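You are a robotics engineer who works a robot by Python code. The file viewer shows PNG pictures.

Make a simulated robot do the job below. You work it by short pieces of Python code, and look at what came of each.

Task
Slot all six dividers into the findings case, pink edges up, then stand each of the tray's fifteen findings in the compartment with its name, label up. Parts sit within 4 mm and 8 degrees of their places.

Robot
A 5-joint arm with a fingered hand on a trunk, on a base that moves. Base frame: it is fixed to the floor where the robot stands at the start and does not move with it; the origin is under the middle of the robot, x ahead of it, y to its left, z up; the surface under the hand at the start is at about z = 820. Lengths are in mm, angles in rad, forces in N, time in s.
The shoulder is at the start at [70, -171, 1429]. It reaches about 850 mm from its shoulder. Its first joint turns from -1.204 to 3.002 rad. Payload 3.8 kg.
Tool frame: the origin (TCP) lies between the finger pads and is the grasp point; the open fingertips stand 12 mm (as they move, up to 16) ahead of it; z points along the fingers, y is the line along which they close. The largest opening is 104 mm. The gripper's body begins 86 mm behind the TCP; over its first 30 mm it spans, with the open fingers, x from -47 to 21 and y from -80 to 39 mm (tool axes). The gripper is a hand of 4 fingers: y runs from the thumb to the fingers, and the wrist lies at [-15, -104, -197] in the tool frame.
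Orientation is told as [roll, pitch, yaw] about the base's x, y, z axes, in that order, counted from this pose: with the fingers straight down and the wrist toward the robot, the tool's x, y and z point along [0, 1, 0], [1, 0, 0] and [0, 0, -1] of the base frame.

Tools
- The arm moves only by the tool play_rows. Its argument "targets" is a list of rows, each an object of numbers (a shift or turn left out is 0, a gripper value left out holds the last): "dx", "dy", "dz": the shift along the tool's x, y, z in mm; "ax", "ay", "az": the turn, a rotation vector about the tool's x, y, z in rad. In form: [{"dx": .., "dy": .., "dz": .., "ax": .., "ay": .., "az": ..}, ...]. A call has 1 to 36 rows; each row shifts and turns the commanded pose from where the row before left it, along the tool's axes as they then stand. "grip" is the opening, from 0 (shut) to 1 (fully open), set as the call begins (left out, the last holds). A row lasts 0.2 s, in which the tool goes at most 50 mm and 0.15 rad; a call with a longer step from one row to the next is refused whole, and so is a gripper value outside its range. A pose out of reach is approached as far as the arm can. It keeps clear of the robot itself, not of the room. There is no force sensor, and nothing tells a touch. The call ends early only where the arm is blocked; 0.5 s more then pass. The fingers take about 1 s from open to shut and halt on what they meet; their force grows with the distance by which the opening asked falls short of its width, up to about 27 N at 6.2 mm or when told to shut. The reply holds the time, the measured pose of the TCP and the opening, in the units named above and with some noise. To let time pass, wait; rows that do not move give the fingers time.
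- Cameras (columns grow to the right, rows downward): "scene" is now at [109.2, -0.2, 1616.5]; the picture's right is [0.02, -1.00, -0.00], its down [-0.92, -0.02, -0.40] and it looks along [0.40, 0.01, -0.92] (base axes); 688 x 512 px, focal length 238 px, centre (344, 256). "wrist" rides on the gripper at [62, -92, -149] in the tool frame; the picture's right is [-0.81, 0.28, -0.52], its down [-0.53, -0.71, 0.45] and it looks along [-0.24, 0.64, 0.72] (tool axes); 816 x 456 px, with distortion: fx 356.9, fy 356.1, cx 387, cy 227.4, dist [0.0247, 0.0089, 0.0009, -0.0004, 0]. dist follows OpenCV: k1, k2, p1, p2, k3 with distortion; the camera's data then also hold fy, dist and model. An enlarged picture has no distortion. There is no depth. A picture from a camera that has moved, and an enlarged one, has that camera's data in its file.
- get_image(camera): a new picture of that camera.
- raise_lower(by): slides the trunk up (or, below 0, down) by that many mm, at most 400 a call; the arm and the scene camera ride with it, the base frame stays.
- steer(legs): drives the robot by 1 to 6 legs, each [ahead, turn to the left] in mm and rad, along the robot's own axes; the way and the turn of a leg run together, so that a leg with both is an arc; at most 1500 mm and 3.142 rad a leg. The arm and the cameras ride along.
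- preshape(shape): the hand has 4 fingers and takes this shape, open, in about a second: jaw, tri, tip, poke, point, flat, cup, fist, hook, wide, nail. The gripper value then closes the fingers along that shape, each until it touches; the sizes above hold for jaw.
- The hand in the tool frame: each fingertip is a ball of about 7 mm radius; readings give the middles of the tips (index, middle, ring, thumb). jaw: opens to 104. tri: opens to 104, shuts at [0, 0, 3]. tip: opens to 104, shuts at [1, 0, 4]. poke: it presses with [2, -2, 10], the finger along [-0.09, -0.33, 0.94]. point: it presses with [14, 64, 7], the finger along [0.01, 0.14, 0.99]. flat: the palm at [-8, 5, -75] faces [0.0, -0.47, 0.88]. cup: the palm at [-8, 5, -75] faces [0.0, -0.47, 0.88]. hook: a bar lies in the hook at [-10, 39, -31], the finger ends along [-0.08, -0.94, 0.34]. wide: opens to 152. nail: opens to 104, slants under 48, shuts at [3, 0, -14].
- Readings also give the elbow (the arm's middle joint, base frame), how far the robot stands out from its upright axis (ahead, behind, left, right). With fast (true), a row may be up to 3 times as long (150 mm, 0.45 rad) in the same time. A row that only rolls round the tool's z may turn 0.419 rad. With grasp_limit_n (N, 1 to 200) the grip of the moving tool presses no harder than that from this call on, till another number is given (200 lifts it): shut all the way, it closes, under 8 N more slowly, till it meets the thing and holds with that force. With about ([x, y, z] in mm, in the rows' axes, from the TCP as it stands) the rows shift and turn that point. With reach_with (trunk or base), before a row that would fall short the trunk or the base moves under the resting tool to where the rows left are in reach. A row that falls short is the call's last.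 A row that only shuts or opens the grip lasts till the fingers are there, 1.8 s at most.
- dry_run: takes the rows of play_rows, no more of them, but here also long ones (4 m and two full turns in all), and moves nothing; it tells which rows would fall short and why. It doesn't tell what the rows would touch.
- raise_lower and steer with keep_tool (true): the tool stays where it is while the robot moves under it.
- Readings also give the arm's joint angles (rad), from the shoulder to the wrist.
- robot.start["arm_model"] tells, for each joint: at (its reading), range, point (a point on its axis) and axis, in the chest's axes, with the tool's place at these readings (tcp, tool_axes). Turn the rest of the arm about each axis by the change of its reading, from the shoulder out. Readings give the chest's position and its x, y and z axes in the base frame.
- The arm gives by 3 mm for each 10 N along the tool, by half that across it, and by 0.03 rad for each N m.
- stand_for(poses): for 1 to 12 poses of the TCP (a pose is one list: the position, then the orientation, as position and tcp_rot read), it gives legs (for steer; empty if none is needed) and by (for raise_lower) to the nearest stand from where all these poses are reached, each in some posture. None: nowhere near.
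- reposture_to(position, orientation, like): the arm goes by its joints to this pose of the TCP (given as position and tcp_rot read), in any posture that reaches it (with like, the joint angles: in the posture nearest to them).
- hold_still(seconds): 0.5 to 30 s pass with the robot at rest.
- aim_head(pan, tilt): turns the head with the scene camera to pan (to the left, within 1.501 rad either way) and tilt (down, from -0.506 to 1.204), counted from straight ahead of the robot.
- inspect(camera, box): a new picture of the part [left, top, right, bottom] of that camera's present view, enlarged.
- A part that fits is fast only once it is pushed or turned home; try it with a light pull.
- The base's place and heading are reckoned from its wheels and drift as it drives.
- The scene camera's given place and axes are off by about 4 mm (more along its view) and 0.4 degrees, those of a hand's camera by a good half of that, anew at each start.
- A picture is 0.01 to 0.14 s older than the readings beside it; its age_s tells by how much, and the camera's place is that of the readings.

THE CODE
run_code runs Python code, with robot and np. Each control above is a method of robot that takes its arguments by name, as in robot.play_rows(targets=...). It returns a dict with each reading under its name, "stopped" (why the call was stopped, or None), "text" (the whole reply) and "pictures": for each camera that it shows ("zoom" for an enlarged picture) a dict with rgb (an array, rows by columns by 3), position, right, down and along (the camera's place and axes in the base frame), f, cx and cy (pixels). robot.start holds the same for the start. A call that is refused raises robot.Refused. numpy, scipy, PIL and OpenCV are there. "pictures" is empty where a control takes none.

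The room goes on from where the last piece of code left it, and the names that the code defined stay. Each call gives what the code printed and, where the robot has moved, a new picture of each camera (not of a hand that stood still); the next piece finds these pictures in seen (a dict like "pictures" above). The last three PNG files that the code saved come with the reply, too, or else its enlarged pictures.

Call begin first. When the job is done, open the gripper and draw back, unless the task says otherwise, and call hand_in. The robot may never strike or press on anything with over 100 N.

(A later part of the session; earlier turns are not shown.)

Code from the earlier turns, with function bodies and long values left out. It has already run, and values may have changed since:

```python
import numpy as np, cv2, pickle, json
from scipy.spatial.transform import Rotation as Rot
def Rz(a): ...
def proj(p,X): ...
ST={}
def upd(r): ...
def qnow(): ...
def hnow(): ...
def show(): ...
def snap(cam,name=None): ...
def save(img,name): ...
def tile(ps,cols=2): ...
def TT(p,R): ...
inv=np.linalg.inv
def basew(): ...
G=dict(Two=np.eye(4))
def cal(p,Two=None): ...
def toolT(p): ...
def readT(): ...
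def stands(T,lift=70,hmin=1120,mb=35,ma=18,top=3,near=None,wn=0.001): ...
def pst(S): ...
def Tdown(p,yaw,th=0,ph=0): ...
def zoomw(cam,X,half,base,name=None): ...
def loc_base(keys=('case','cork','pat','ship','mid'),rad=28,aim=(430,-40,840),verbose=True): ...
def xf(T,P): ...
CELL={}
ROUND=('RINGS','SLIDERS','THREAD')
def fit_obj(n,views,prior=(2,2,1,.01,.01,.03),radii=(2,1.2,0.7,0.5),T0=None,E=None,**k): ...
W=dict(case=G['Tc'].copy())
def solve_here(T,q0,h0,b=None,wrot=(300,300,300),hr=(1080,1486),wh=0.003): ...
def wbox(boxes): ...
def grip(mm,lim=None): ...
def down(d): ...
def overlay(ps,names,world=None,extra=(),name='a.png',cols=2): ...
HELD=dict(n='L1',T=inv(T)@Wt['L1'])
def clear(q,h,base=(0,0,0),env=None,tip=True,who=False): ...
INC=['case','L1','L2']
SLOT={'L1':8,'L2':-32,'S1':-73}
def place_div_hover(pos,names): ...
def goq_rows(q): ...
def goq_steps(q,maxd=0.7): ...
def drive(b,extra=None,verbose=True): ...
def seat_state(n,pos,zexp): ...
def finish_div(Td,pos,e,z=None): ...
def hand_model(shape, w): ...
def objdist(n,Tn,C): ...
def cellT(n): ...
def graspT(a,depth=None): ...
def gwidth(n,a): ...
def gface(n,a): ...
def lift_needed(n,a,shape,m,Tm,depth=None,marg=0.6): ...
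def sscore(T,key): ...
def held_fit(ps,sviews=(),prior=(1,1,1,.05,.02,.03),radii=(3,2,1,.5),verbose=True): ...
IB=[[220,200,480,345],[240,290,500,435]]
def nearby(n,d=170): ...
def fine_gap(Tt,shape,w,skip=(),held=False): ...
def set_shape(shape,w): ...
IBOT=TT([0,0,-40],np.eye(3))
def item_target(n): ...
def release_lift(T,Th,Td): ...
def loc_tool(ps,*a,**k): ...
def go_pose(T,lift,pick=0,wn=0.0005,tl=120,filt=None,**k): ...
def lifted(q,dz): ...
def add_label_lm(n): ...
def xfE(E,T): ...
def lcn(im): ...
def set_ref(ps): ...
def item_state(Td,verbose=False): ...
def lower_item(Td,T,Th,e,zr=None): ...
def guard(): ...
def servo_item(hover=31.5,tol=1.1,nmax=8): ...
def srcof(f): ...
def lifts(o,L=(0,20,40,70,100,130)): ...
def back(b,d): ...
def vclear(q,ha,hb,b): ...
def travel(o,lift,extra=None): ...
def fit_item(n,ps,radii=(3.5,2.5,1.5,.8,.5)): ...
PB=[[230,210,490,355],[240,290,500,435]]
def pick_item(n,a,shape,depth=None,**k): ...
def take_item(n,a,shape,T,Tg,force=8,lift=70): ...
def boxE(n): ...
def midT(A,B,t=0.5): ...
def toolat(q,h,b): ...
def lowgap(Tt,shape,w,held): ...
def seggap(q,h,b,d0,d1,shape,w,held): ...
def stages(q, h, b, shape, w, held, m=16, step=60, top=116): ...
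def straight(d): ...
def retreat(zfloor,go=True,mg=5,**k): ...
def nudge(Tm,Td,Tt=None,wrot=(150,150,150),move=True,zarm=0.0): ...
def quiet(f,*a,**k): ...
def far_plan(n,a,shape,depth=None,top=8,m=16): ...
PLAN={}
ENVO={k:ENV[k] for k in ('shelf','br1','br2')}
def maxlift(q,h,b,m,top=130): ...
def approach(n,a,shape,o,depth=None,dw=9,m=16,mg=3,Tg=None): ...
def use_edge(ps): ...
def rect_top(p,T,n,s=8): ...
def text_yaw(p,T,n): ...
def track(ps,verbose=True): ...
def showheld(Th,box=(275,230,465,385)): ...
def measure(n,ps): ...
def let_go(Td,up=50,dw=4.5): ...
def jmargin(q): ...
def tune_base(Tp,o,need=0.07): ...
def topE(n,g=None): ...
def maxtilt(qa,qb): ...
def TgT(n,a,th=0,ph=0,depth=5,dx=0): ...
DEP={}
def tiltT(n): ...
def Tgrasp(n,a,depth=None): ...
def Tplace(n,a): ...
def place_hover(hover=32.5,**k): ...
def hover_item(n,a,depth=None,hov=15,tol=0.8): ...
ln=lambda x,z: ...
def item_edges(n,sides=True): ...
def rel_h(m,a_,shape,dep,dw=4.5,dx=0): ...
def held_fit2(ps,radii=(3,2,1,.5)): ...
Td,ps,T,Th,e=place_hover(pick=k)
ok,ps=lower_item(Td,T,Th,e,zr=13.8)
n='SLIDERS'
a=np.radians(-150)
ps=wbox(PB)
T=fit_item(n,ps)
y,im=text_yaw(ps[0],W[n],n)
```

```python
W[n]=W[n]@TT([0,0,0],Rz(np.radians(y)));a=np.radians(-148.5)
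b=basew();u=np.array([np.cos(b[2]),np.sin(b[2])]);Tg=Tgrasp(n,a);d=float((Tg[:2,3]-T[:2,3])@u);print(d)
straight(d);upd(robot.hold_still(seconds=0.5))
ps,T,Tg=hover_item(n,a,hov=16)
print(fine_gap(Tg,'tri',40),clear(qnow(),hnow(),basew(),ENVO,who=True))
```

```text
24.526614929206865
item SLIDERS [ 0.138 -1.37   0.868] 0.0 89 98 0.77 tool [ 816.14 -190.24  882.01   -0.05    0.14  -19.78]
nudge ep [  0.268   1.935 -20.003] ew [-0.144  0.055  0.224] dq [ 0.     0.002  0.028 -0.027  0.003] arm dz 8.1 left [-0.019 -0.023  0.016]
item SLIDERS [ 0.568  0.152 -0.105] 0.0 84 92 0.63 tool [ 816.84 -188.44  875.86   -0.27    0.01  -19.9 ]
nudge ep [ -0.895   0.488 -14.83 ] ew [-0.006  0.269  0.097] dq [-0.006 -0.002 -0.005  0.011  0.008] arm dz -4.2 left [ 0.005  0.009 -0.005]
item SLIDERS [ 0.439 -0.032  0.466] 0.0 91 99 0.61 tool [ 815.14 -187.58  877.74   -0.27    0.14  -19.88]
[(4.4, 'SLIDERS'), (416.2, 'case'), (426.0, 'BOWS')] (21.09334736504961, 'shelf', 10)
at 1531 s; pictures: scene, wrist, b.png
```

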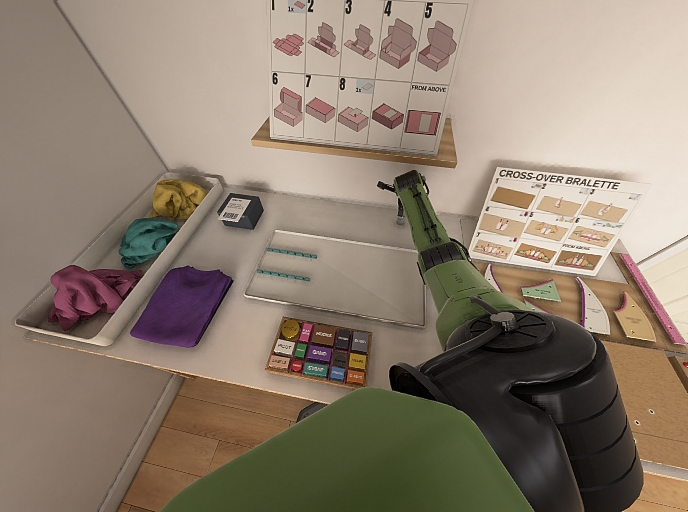

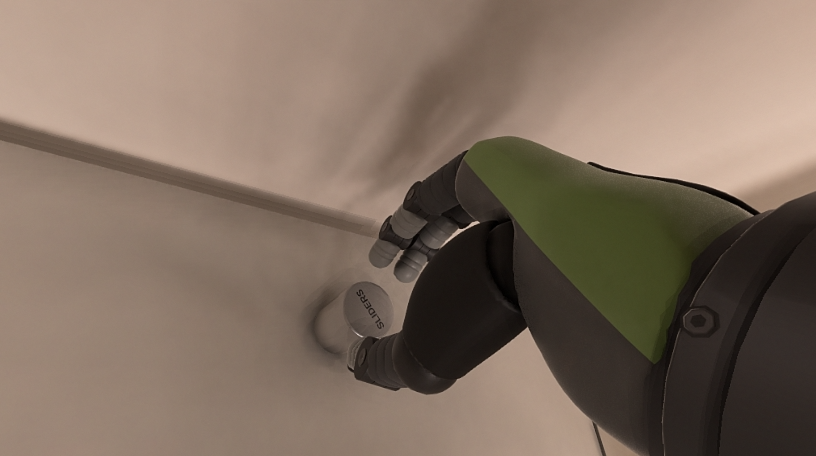

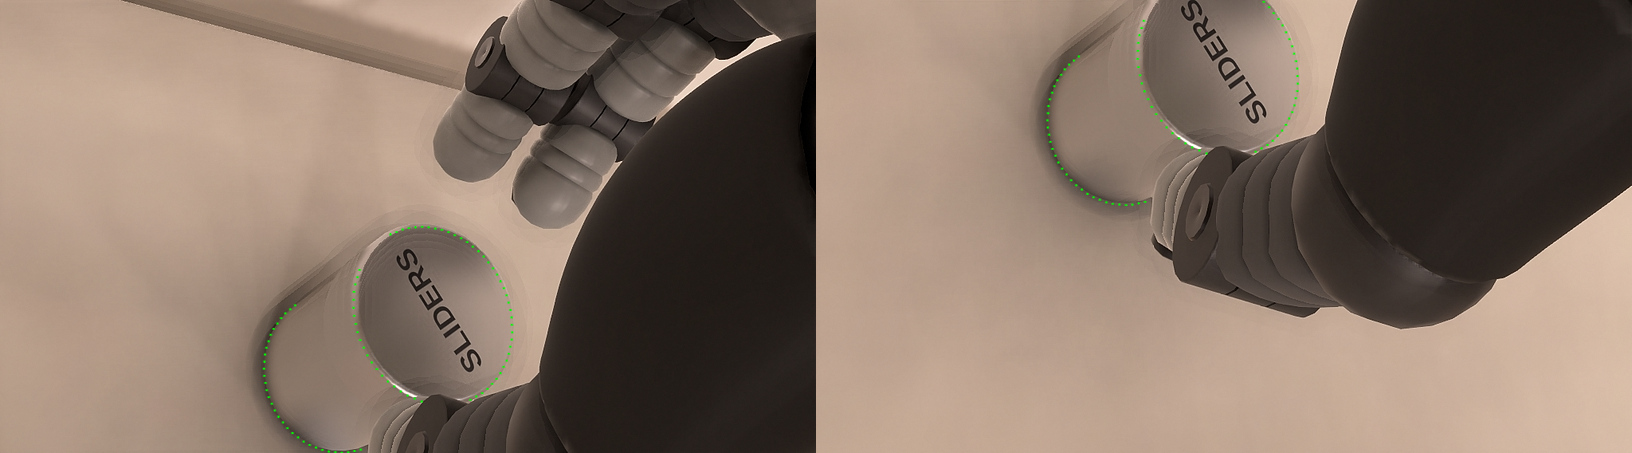

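```python
ps,Th=take_item(n,a,'tri',T,Tg,force=9,lift=19);print(HELD['T'][:3,3])
```

```text
item SLIDERS [-0.438 -0.262  0.41 ] -0.0 57 75 0.94 tool [ 815.48 -187.11  861.95    0.29   -0.05  -20.1 ]
item in tool [ 0.176  1.031 -0.297]
ref points [201, 141]
opening 22.0 width 31.0 [[9.4, 16.6, 5.5], [-8.9, 18.9, 4.0], [-25.3, -6.1, -63.8], [0.0, -21.7, 2.3]]
tracked [1.282 1.35  0.326] [0.616 0.026 0.261] {'n': 171, 'tot': 173, 'edges': (50, 65)}
tracked [1.332 1.325 0.306] [1.296 0.532 0.462] {'n': 168, 'tot': 169, 'edges': (48, 61)}
tracked [1.381 1.323 0.372] [1.258 0.559 0.488] {'n': 167, 'tot': 168, 'edges': (47, 60)}
held [-0.674 -0.445 -0.555] up in tool [ 0.018  0.016 -1.   ] moved [-0.562  0.174 -0.129] [-0.186 -0.888 -0.   ] 59 63 0.66
edge fit bottom minus tracked [ 0.058  0.044 -0.124]
ref points [173, 121]
opening 21.9
[-0.453 -0.641 -0.614]
at 1535 s; pictures: scene, wrist, a.png
```

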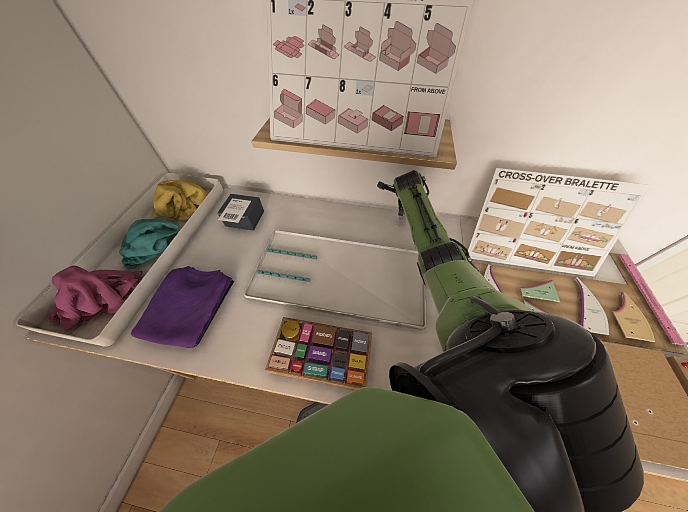

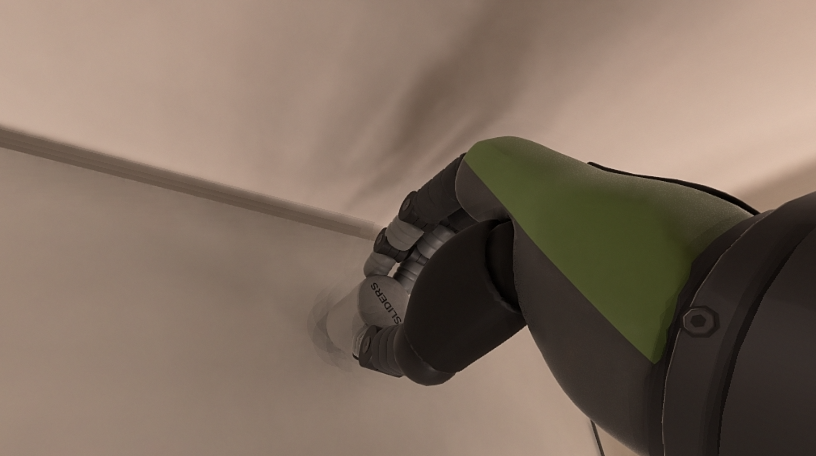

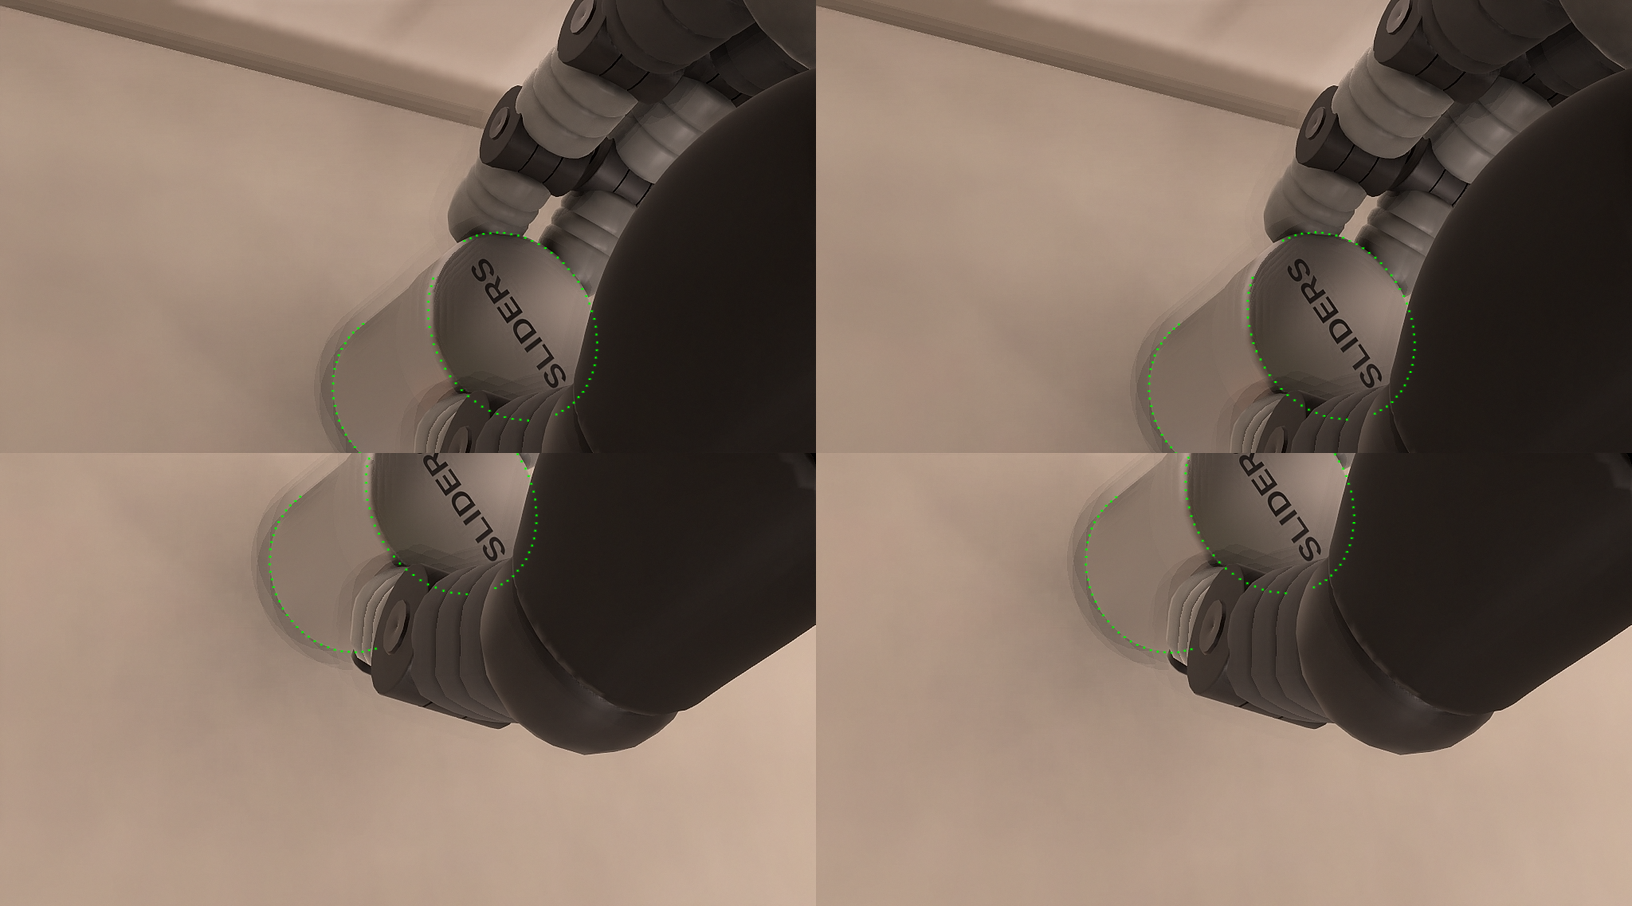

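```python
print(text_yaw(ps[0],toolT(ps[0])@HELD['T'],n)[0])
retreat(822.3,go=False,m=15,step=30)
q=qnow();b=basew()
for d in (90,120,150,180): print(d,(toolat(q,hnow(),back(b,d))@HELD['T']@IBOT)[:3,3])
sv=loc_base(rad=8);z=zoomw('scene',np.array([660,-310,830.]),110,sv[0]);save(z['rgb'],'a.png')
```

```text
0.25
  lift 22 from 0 to 30 ((20.9, 'table'), (15.69383849219048, 'shelf', 10)) base 118
  lift 18 from 30 to 60 ((16.9, 'table'), (21.283073869357395, 'shelf', 11)) base 142
  lift 18 from 60 to 90 ((16.9, 'table'), (21.35417179934403, 'shelf', 11)) base 167
  lift 12 from 90 to 120 ((10.9, 'table'), (31.60527432730241, 'shelf', 11)) base 191
  lift 26 from 120 to 150 ((22.2, 'tray'), (10.686003941504453, 'cork', 25)) base 215
  lift 52 from 150 to 180 ((37.5, 'tray'), (3.6534176614535454, 'cork', 27)) base 239
  lift 112 from 180 to 210 ((96.9, 'tray'), (30.12624258451048, 'shelf', 15)) base 263
  lift 116 from 210 to 210 ((100.9, 'tray'), (51.2721225886236, 'shelf', 14)) base 263
90 [ 743.194 -244.094  840.687]
120 [ 719.471 -262.456  840.687]
150 [ 695.747 -280.819  840.687]
180 [ 672.023 -299.181  840.687]
loc {'ship': 3} rms 0.10 dn [-0.001 -0.002 -0.013  0.02  -0.009  0.006] base [  15.793 -137.219    0.658]
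at 1535 s; pictures: a.png
```

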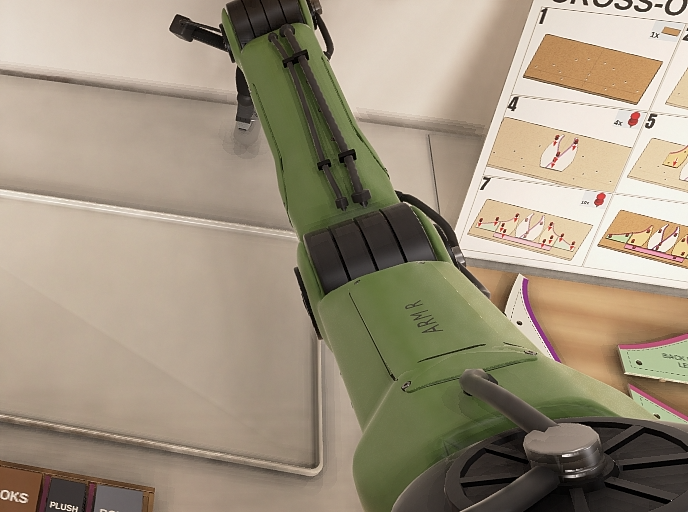

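```python
quiet(retreat,822.3,m=15,step=30);straight(-60)
ps=wbox(IB);track(ps);guard()
S=stands(Tplace(n,a),125,near=basew(),top=8,wn=0.0005);pst(S);tl_=[round(maxtilt(qnow(),o['q'])) for o in S];print(tl_)
k=int(np.argmax([o['score']-0.015*t for o,t in zip(S,tl_)]))
Td,ps,T,Th,e=place_hover(pick=k);showheld(Th);show();print(release_lift(T,Th,Td))
```

```text
track [ 0.027 -0.343  0.466] [-1.227 -1.304  0.076] {'n': 152, 'tot': 154, 'edges': (48, 62)}
  b [-146. -333.] 32 q [ 0.94 -0.32  0.32 -1.91 -2.82] h 1335 score 1.93 arm 140 base 274 self 123 room 1.0 dh 26 dq 0.10
  b [-345.  306.] 27 q [ 0.86  0.73  0.31 -1.8   2.34] h 1297 score 1.84 arm 140 base 155 self 185 room 2.0 dh 30 dq 0.11
  b [-374.  106.] 33 q [ 0.92  0.51  0.31 -1.87  2.63] h 1321 score 1.77 arm 140 base 359 self 190 room 1.3 dh 27 dq 0.11
  b [-343.  -50.] 33 q [ 0.95  0.26  0.32 -1.91  2.89] h 1339 score 1.69 arm 140 base 462 self 177 room 0.8 dh 26 dq 0.14
  b [-284.  396.] 19 q [ 0.78  0.72  0.37 -1.73  2.25] h 1322 score 1.49 arm 140 base 64 self 179 room 1.4 dh 28 dq 0.10
  b [-198.  414.] 6 q [ 0.53  0.57  0.87 -1.91  2.26] h 1349 score 1.01 arm 140 base 60 self 156 room 0.3 dh 40 dq 0.13
[44, 11, 16, 20, 10, 11]
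  b [-345.  306.] 27 q [ 0.86  0.73  0.31 -1.8   2.34] h 1297 score 1.84 arm 140 base 155 self 185 room 2.0 dh 30 dq 0.11
refused at [ 0.864  0.726  0.315 -1.798  2.341] -> rows
rows joint error [-0.004 -0.     0.003 -0.    -0.001]
legs [[150.0, 0.0], [0.0, -1.752], [-581.675, 0.0], [0.0, 1.568]]
base [-375.563  307.157    0.514] wanted [-344.672  305.747    0.473]
loc {'ship': 3, 'pat': 2, 'cork': 22} rms 0.10 dn [-0.001 -0.007 -0.012 -0.011  0.105 -0.141] base [-356.715  303.285    0.519]
track [ 0.317 -1.079 -0.045] [ 0.199 -2.     0.367] {'n': 133, 'tot': 144, 'edges': (49, 64)}
tune (np.float64(0.14885318110427379), np.float64(1.3877787807814457e-17), -10, array([ 0.856,  0.781,  0.328, -1.857,  2.341]), np.float64(1277.6360997702832), array([ 0.001,  0.001, -0.   ]))
loc {'ship': 3, 'pat': 2, 'cork': 24} rms 0.12 dn [-0.001  0.022  0.053 -0.142  0.166 -0.223] base [-349.666  308.412    0.519]
ik q [ 0.857  0.785  0.345 -1.875  2.336] h 1272.1 ep [-0.  0.  0.] er [ 0.001  0.    -0.   ] clear (218.2932327393468, 'cork', 18)
track [ 0.321 -1.147 -0.668] [-0.319 -1.687 -0.656] {'n': 139, 'tot': 145, 'edges': (51, 59)}
ERR bottom [-1.439 -0.726 54.027] max xy [1.482 0.726] rot [-0.718 -0.103 -1.222] cam 1375
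nudge ep [  1.556   0.753 -54.023] ew [0.718 0.103 1.222] dq [ 0.001  0.001  0.003  0.003 -0.025] arm dz 0.7 left [0.016 0.02  0.008]
track [ 0.322 -0.802 -0.603] [-0.346 -1.368  0.206] {'n': 130, 'tot': 137, 'edges': (55, 68)}
ERR bottom [ 0.463 -0.035 33.387] max xy [0.601 0.129] rot [0.209 0.302 0.866] cam 1206
t 1579.0 p [211.2, -62.0, 903.2] rpy [-0.003, -0.035, -2.559] open 22.0 q [ 0.86   0.789  0.337 -1.866  2.311] h 1307.9 base [-408.5, 300.1, 0.531]
13.0
at 1579 s; pictures: scene, wrist, a.png
```

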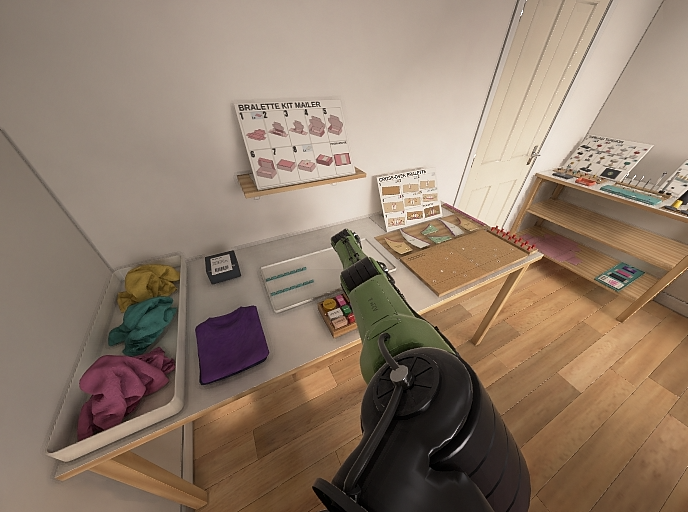

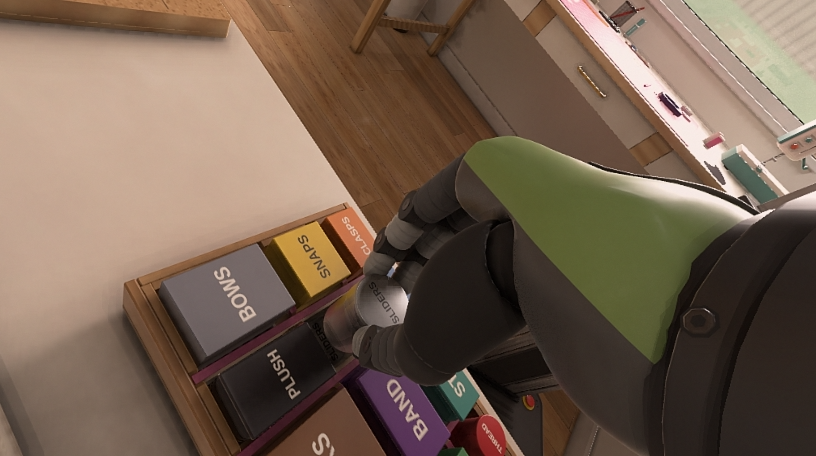

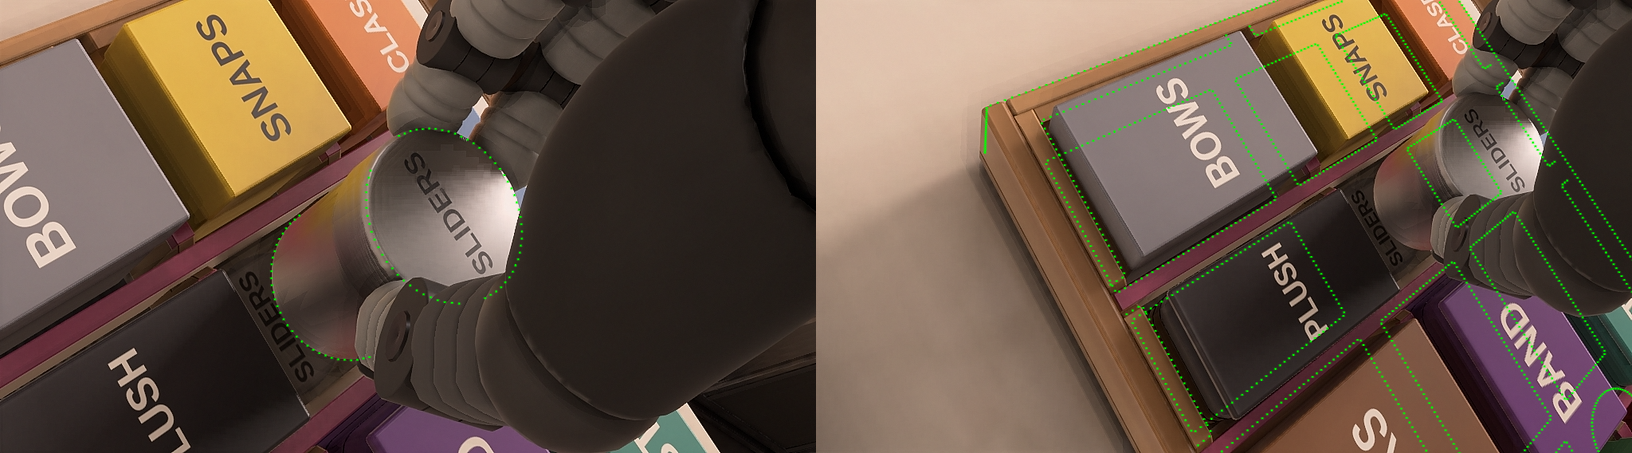

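```python
print(ST['fingertips']);set_ref(ps[3:])
ok,ps=lower_item(Td,T,Th,e,zr=14.6);print(ok)
if ok: ps=let_go(Td,dw=5)
else: save(tile([ps[2],ps[3]]),'a.png')
```

```text
[[8.8, 16.8, 5.0], [-7.9, 18.0, 4.6], [-25.1, -4.0, -66.2], [0.0, -22.3, 3.2]]
ref points [269, 211]
release height 14.6
track [-0.05   0.    -0.053] [-0.071  0.087 -0.09 ] {'n': 224, 'tot': 225, 'edges': (43, 54)}
ERR bottom [-0.047 -0.095 20.192] max xy [0.173 0.095] rot [-0.032  0.484  0.782] cam 858
track [-0.089  0.01  -0.102] [ 0.022 -0.052 -0.007] {'n': 196, 'tot': 208, 'edges': (34, 43)}
ERR bottom [ 0.557  0.028 14.433] max xy [0.656 0.033] rot [-0.009  0.218  0.969] cam 853
True
SLIDERS in its cell: off [ 1.719 -1.228] 0.0 104 119 0.75
at 1585 s; pictures: scene, wrist, a.png
```

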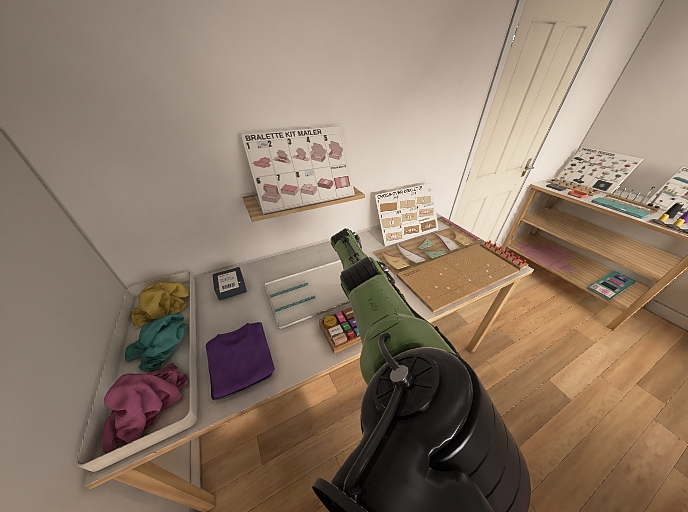

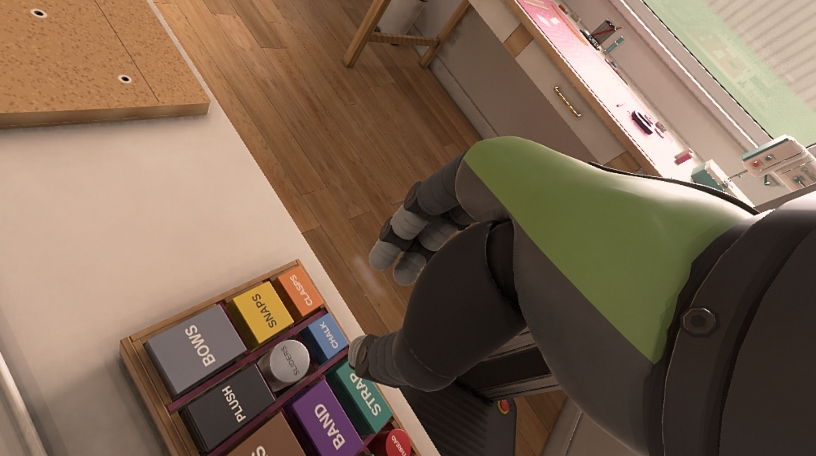

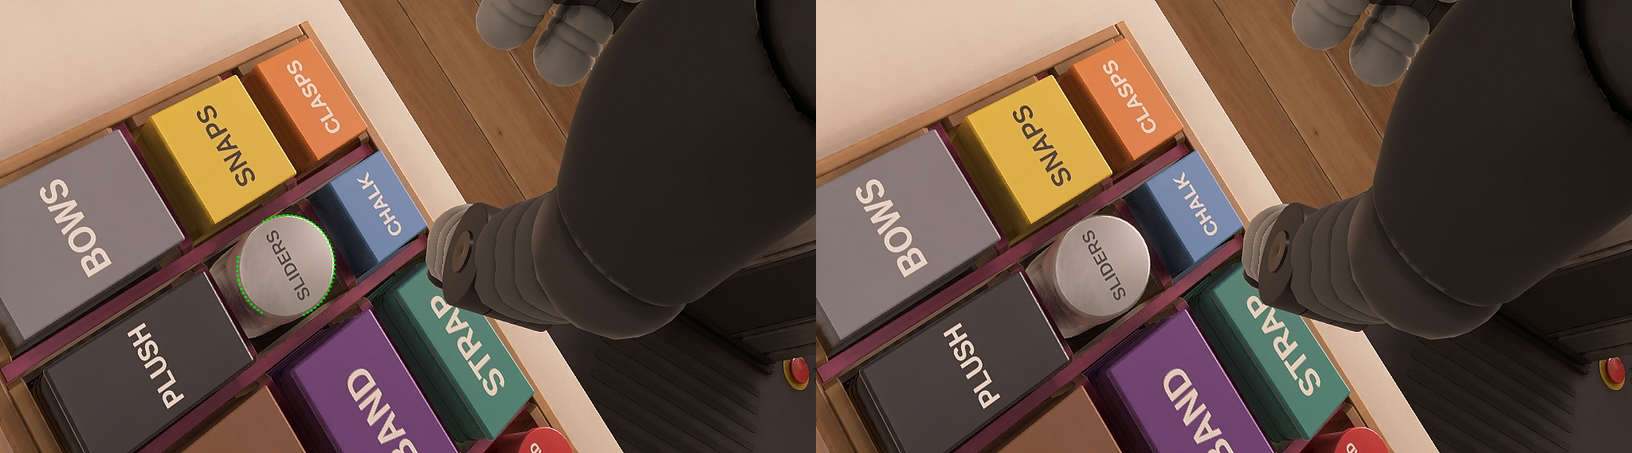

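```python
DIV=['L1','L2','S1','S2','S3','S4']
def case_views():
    b=snap('wrist');b['Two']=G['Two'].copy();ps=[]
    for X in ([278,-85,860],[278,-8,860],[278,70,860]):
        p=zoomw('wrist',np.array(X,float),62,b)
        if p is not None: p['Two']=G['Two'].copy();ps.append(p)
    T=loc_tool(ps,INC);return ps
def view_from(p,yaw):
    T=Tdown(p,np.radians(yaw));S=stands(T,10,near=basew(),top=8,wn=0.0005);o=S[0];pst([o]);travel(o,5);loc_base()
    q,h,ep,er=solve_here(T,o['q'],o['h'],wrot=(50,50,50),hr=(1080,1486));print(ep,er,(readT()[:3,3]))
grip(40)
view_from([300,90,1000],-150)
VA=case_views();save(tile(VA),'a.png')
```

```text
b [-332.  363.] 29 q [ 0.92  0.62  0.31 -1.87  2.51] h 1434 score 1.97 arm 230 base 99 self 189 room 1.3 dh 30 dq 0.12
legs [[0.0, 0.326], [118.069, 0.0], [0.0, -0.333], [-70.0, 0.0]]
base [-329.307  365.08     0.513] wanted [-331.521  363.023    0.512]
loc {'ship': 3, 'pat': 2, 'cork': 24} rms 0.10 dn [ 0.    -0.092 -0.21   0.317 -0.009  0.013] base [-331.296  363.269    0.513]
[ 0. -0. -0.] [-0.001  0.    -0.   ] [ 300.98    90.548 1003.4  ]
tool [ 299.63   91.28 1001.23   -0.2    -0.12 -150.02] dn [-0.616  0.796  2.444  0.736  2.685  0.226] 357 518 0.92
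at 1593 s; pictures: scene, wrist, a.png
```

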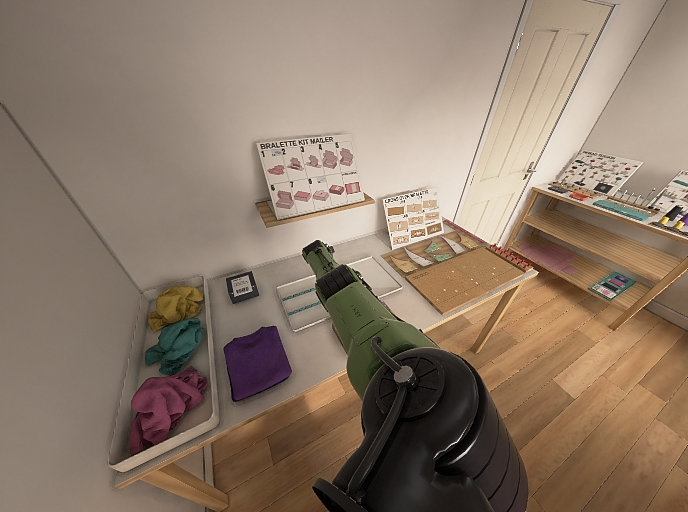

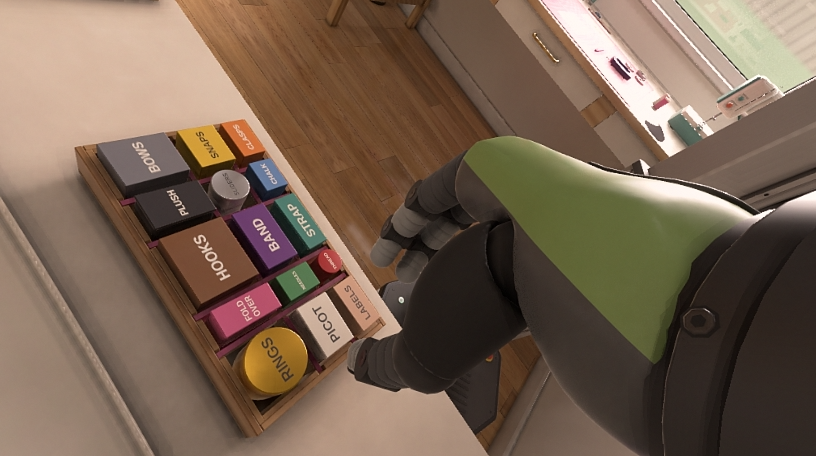

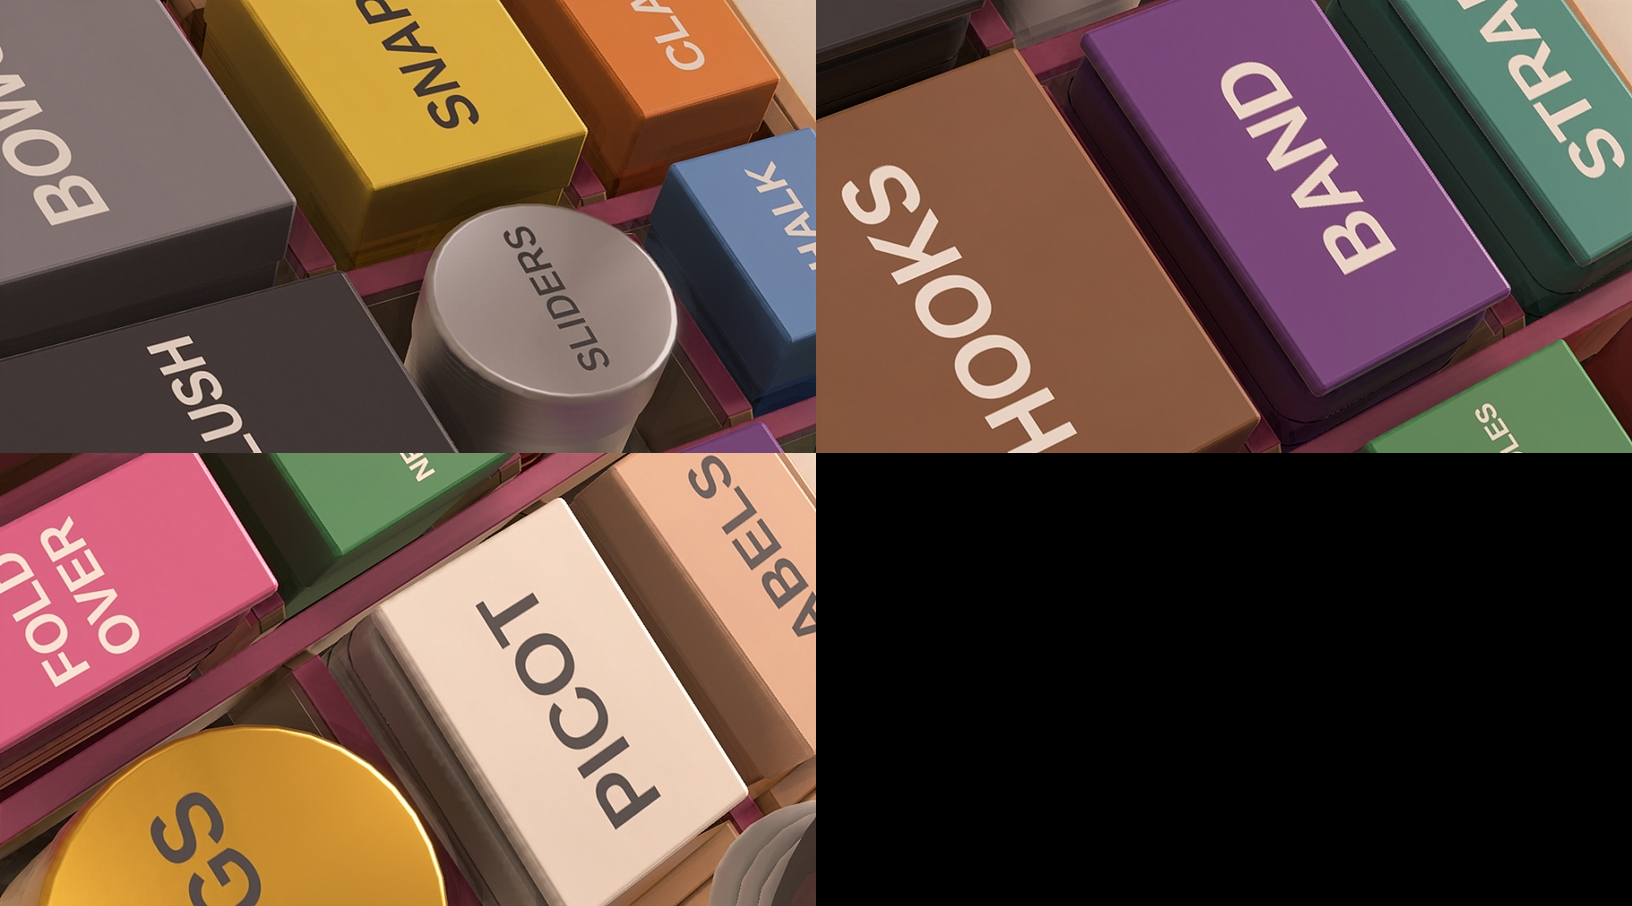

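```python
def case_views():
    b=snap('wrist');b['Two']=G['Two'].copy();c=cal(b);ps=[]
    for y0,y1 in ((-135,-10),(-70,55),(-5,120)):
        uv=proj(c,np.array([[x,y,z] for x in (200,356) for y in (y0,y1) for z in (845,870)],float));lo,hi=uv.min(0)-4,uv.max(0)+4
        w=max(hi[0]-lo[0],(hi[1]-lo[1])*816/456);h=w*456/816;m=(lo+hi)/2;x0=np.clip(m[0]-w/2,0,816-w);y0_=np.clip(m[1]-h/2,0,456-h)
        ps+=wbox([[int(x0),int(y0_),int(x0+w),int(y0_+h)]])
    T=loc_tool(ps,INC);return ps
VA=case_views()
view_from([285,-115,1000],20)
VB=case_views();save(tile(VA+VB),'a.png')
```

```text
tool [ 301.02   90.71 1002.09   -0.52   -0.29 -150.03] dn [-2.517  0.544  0.918  1.409  8.34  -2.636] 1617 2097 0.95
  b [-303.  331.] 26 q [-0.93  1.56  1.1   0.4   1.64] h 1417 score 2.90 arm 272 base 129 self 156 room 5.0 dh 12 dq 0.04
legs [[-120.0, 0.0], [0.0, -0.309], [136.039, 0.0], [0.0, 0.251]]
base [-300.771  329.724    0.442] wanted [-302.824  331.436    0.456]
loc {'ship': 3, 'cork': 7} rms 0.13 dn [-0.    -0.016 -0.035  0.106  0.09  -0.116] base [-301.727  330.954    0.445]
[-0. -0.  0.] [-0.  0. -0.] [ 280.567 -121.495 1020.3  ]
tool [ 280.49 -122.62 1017.09    0.1    -0.21   19.47] dn [-2.465  0.879  2.114  5.985  2.688  3.707] 2495 2968 0.85
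at 1604 s; pictures: scene, wrist, a.png
```

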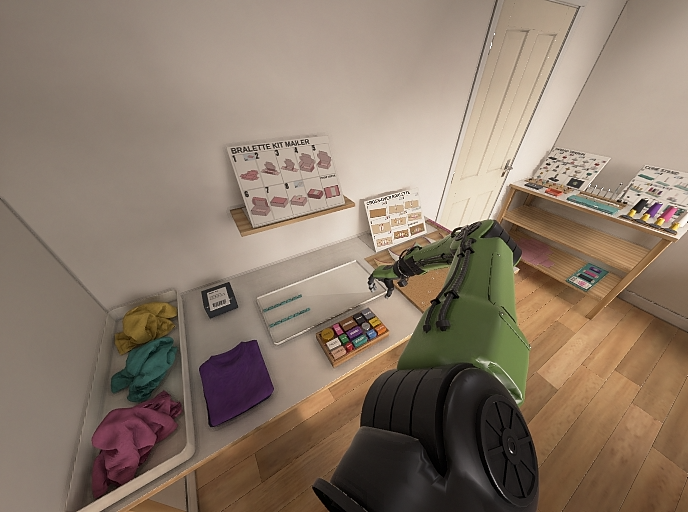

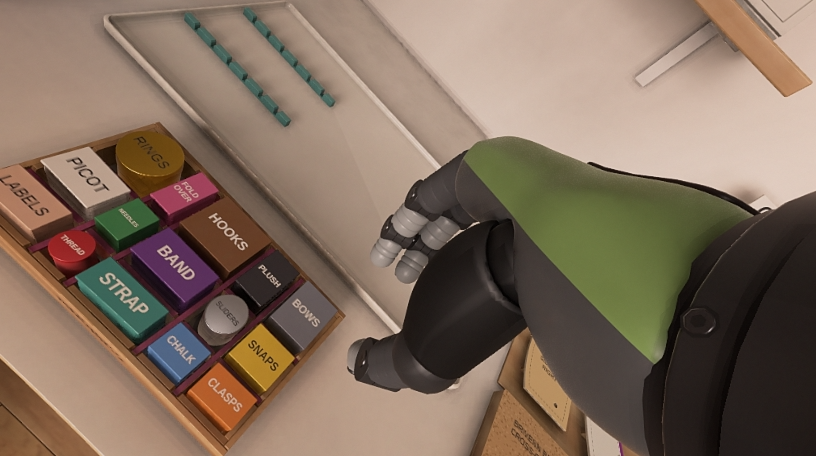

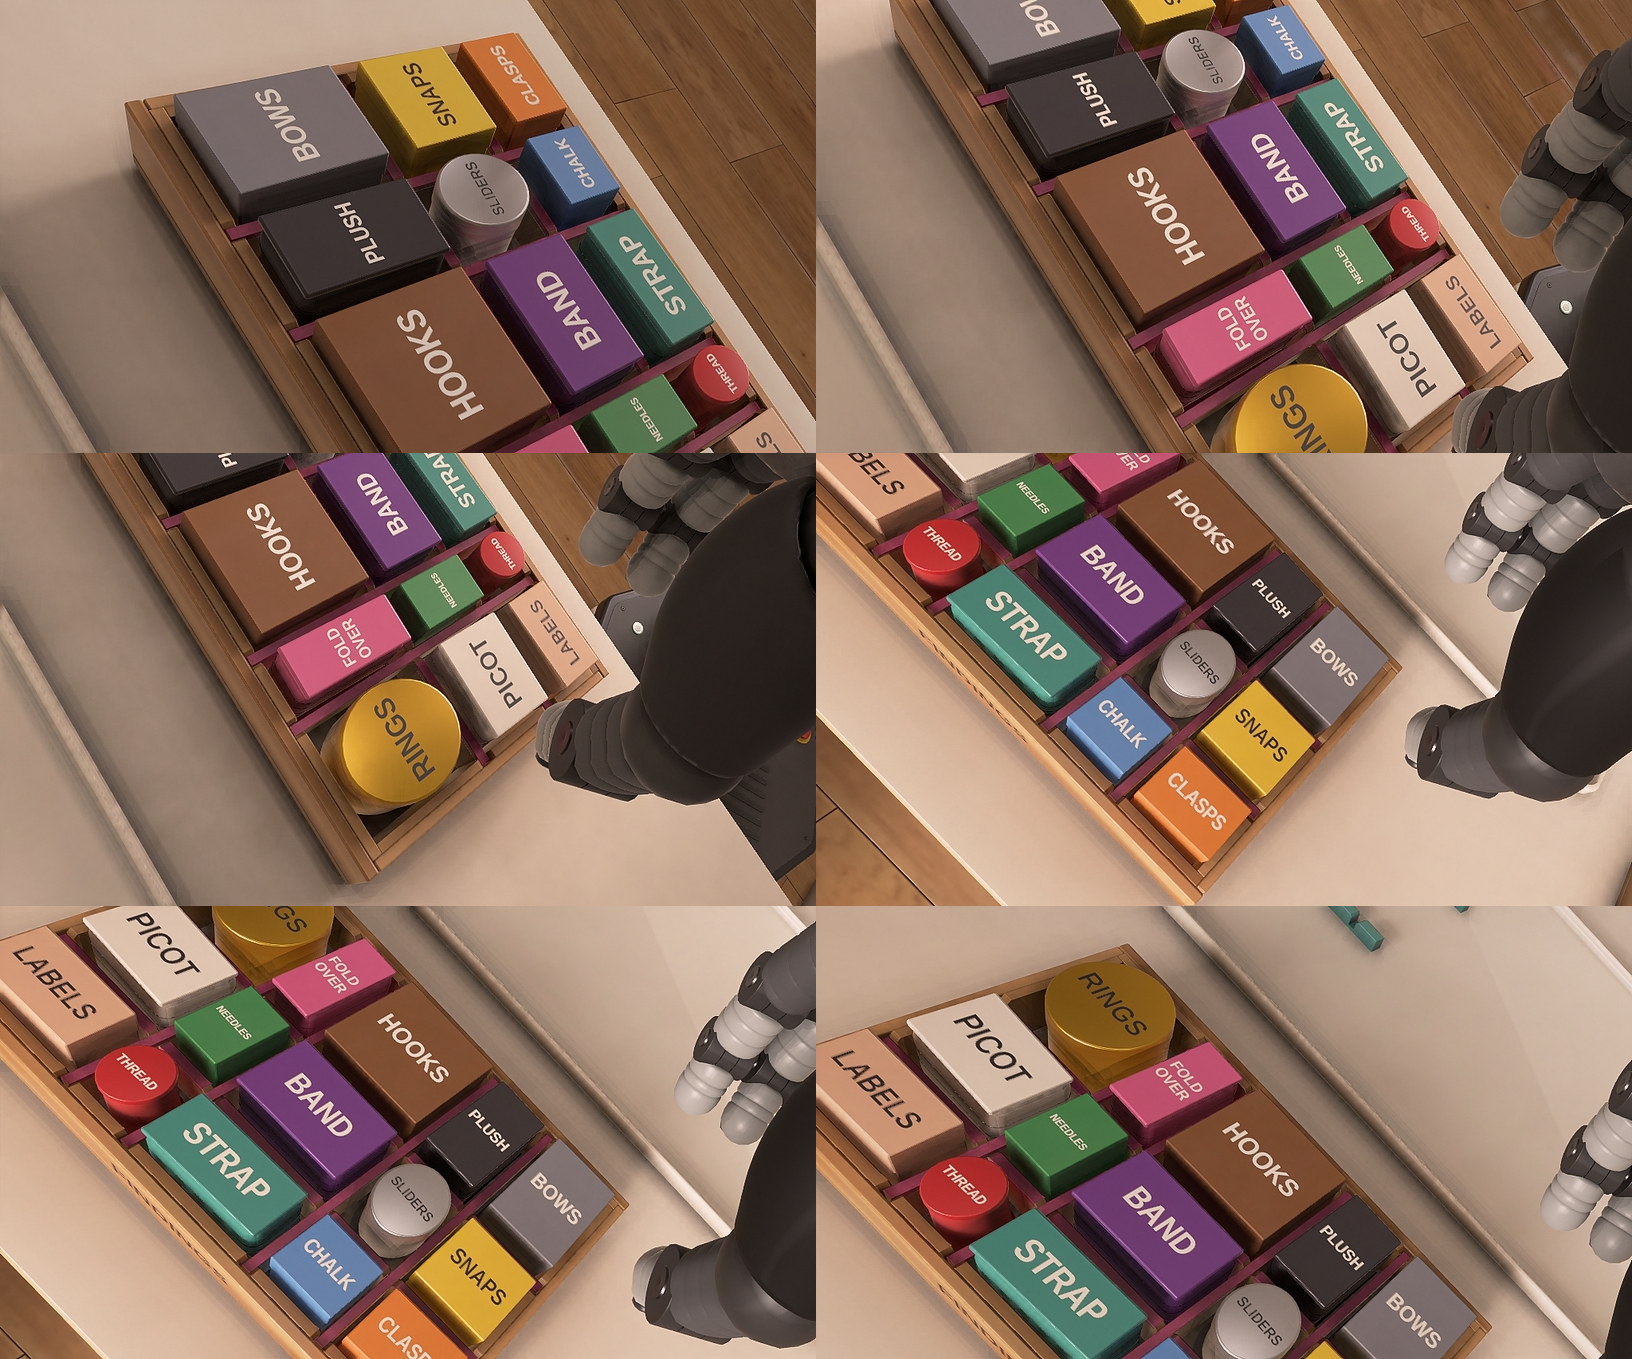

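```python
V=VA+VB
for m in CELL:
    T0=cellT(m);T1=W[m]
    Tn,x,info=fit_obj(m,V,(2,2,3,.05,.05,1e-5 if m in ROUND else .05),radii=(2.5,1.5,1,.6),T0=T1,E=topE(m),step=2)
    D=inv(T0)@Tn;r=np.degrees(Rot.from_matrix(D[:3,:3]).as_rotvec());yw=r[2]
    if m in ROUND:
        p=VA[2] if m=='RINGS' else (VB[0] if m=='SLIDERS' else VB[2]);yw=r[2]+text_yaw(p,Tn,m)[0]
    print('%-8s xy %5.1f %5.1f z %5.1f tilt %5.1f %5.1f turn %5.1f'%(m,*D[:3,3],r[0],r[1],yw),info['n'],info['tot'])
for m in DIV:
    Tn,x,info=fit_obj(m,V,(1,1,2,1e-4,1e-4,.003),radii=(2,1.2,.7,.5));print(m,x[:3],(inv(SLOT[m] if m in SLOT else W[m])@Tn)[:3,3],info['n'],info['tot'])
def topview(ps,z,s=5.):
    xs=np.arange(85,-85,-1/s);ys=np.arange(140,-140,-1/s);Y,X=np.meshgrid(ys,xs);P=xf(W['case'],np.c_[X.ravel(),Y.ravel(),np.full(X.size,z)]);out=np.zeros(X.shape+(3,),np.uint8)
    for p in ps:
        uv=proj(cal(p),P).astype(np.float32)-.5;u,v=uv[:,0].reshape(X.shape),uv[:,1].reshape(X.shape);ok=(u>0)&(v>0)&(u<p['rgb'].shape[1]-1)&(v<p['rgb'].shape[0]-1)
        out[ok]=cv2.remap(p['rgb'],u,v,cv2.INTER_LINEAR)[ok]
    for m,(cx,cy,dx,dy) in CELL.items():
        cv2.rectangle(out,(int((140-cy-dy/2)*s),int((85-cx-dx/2)*s)),(int((140-cy+dy/2)*s),int((85-cx+dx/2)*s)),(0,255,0),1)
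    return out
save(topview(VB,40.3),'a.png')
```

```text
RINGS    xy   1.1  -0.6 z   0.7 tilt  -0.9  -0.9 turn   0.0 147 161
FOLD     xy  -0.9  -0.4 z  -0.1 tilt  -3.4   0.0 turn  -1.3 302 308
HOOKS    xy   1.2   0.2 z   1.4 tilt   0.3  -3.5 turn   0.3 404 410
PLUSH    xy   0.2   0.2 z  -0.2 tilt   1.6   2.2 turn  -0.3 261 303
BOWS     xy   0.7  -0.4 z  -0.4 tilt   1.3   1.0 turn   1.3 255 266
PICOT    xy   0.2  -0.2 z   0.5 tilt  -0.3  -4.3 turn  -1.6 205 231
NEEDLES  xy  -0.5   0.1 z  -0.2 tilt  -1.1  -1.8 turn  -0.2 274 274
BAND     xy   1.0  -0.1 z   0.4 tilt   0.1  -4.1 turn   0.5 310 326
SLIDERS  xy   2.2  -1.6 z   0.9 tilt   1.7  -1.0 turn  -2.0 158 164
SNAPS    xy  -0.5  -0.3 z  -0.1 tilt   0.5  -1.7 turn   0.8 204 205
LABELS   xy  -0.2   0.2 z   1.0 tilt  -0.0   0.4 turn   1.2 262 302
THREAD   xy  -1.1  -0.9 z   1.3 tilt   0.5  -1.0 turn   2.7 119 120
STRAP    xy  -0.8   0.1 z   1.1 tilt   0.2  -5.1 turn   1.5 289 308
CHALK    xy  -0.0  -0.9 z   0.0 tilt   0.5  -2.2 turn   0.1 195 196
CLASPS   xy  -0.0  -0.7 z   0.5 tilt   1.1  -0.6 turn   1.7 149 155
Traceback (most recent call last):
  File "code200", line 10, in <module>
    Tn,x,info=fit_obj(m,V,(1,1,2,1e-4,1e-4,.003),radii=(2,1.2,.7,.5));print(m,x[:3],(inv(SLOT[m] if m in SLOT else W[m])@Tn)[:3,3],info['n'],info['tot'])
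                                                                                     ~~~^^^^^^^^^^^^^^^^^^^^^^^^^^^^^^^^
numpy.linalg.LinAlgError: 0-dimensional array given. Array must be at least two-dimensional
at 1604 s; pictures: none, as the robot has not moved
```

```python
import inspect as _i
for m in DIV:
    try:
        r=fit_obj(m,VA+VB,(1,1,2,1e-4,1e-4,.003),radii=(2,1.2,.7,.5))
        print(m, r if not isinstance(r,tuple) else [np.round(a,2) if isinstance(a,np.ndarray) and a.size<10 else (a if np.isscalar(a) else type(a)) for a in r])
    except Exception as e:
        print(m,'ERR',repr(e))
for f in (grip,down,straight,show):
    try: print(srcof(f))
    except Exception as e: print(e)
```

```text
L1 [<class 'numpy.ndarray'>, array([-0.01, -0.31, -0.29,  0.  ,  0.  ,  0.  ]), <class 'dict'>]
L2 [<class 'numpy.ndarray'>, array([-0.22, -0.19, -0.23, -0.  ,  0.  ,  0.  ]), <class 'dict'>]
S1 [<class 'numpy.ndarray'>, array([ 0.  ,  0.  , -0.43, -0.  ,  0.  ,  0.  ]), <class 'dict'>]
S2 [<class 'numpy.ndarray'>, array([ 0.  , -0.34, -0.12, -0.  , -0.  ,  0.  ]), <class 'dict'>]
S3 [<class 'numpy.ndarray'>, array([ 0.  , -0.05, -0.34,  0.  , -0.  ,  0.  ]), <class 'dict'>]
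S4 [<class 'numpy.ndarray'>, array([-0.  , -0.01, -0.24,  0.  ,  0.  ,  0.  ]), <class 'dict'>]
grip: <no source <string>>
down: <no source <string>>
straight: <no source <string>>
show: <no source <string>>
at 1604 s; pictures: none, as the robot has not moved
```

```python
r=grip(104)
r=down(-50)
print(r['text'] if isinstance(r,dict) else r)
r=straight(-200)
print(r['text'] if isinstance(r,dict) else r)
```

```text
None
None
at 1608 s; pictures: scene, wrist
```

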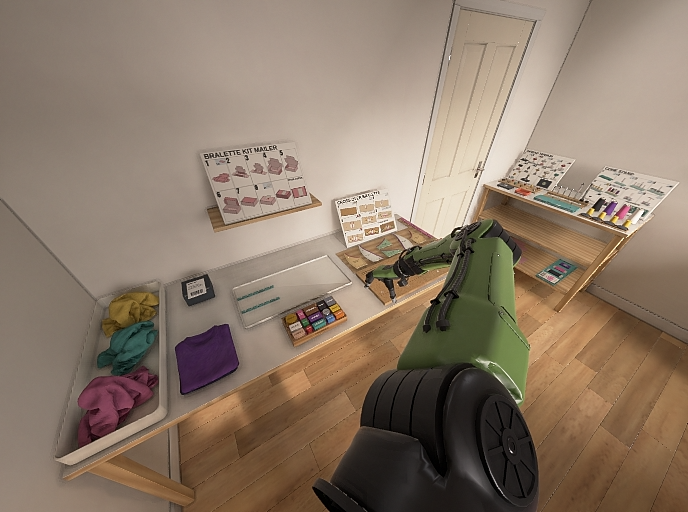

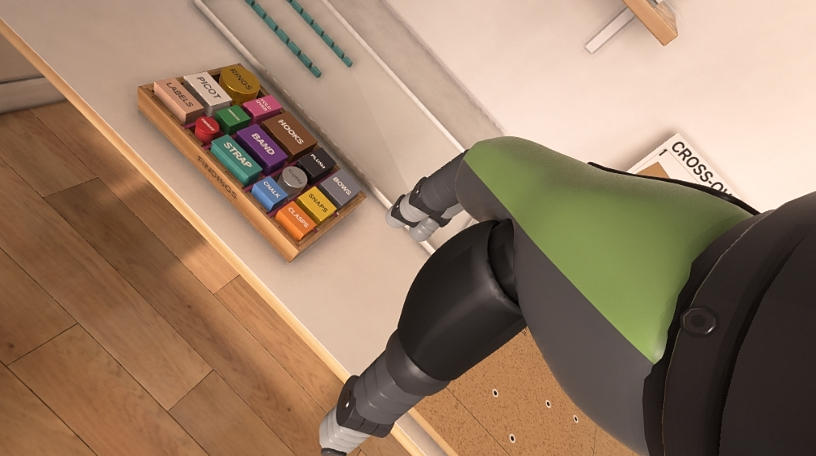

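```python
r=robot.hold_still(seconds=2)
print(r['text'][:600])
z=robot.inspect(camera='wrist',box=[120,50,380,275])
z2=robot.inspect(camera='scene',box=[220,245,370,357])
```

```text
t: 1610.4
position: [45.2, -214.9, 1069.8]
tcp_rot: [0.002, 0.0, 0.345]
opening: 102.6
shape: tri
fingertips: [[9.3, 56.8, 3.1], [-9.8, 58.6, 3.5], [-25.1, -7.4, -56.0], [0.3, -60.2, 2.3]]
joint angles: [-0.929, 1.559, 0.0, 1.101, 0.0, 0.41, 1.642]
elbow: [-242.9, -186.9, 1459.6]
trunk travel left (down, up): [-939.0, 1.0]
robot x, y, heading: [-540.3, 231.8, 0.449]
stands out: [407.0, 272.0, 309.0, 708.0]
chest position: [-538.7, 233.8, 1486.7]
chest axes: [[0.9006, 0.4346, -0.0001], [-0.4346, 0.9006, 0.0003], [0.0002, -0.0003, 1.0]]
head pan, tilt: [-0.967, 0.654]
at 1610 s; pictures: scene, wrist, 3297_zoom.png, 3298_zoom.png
```

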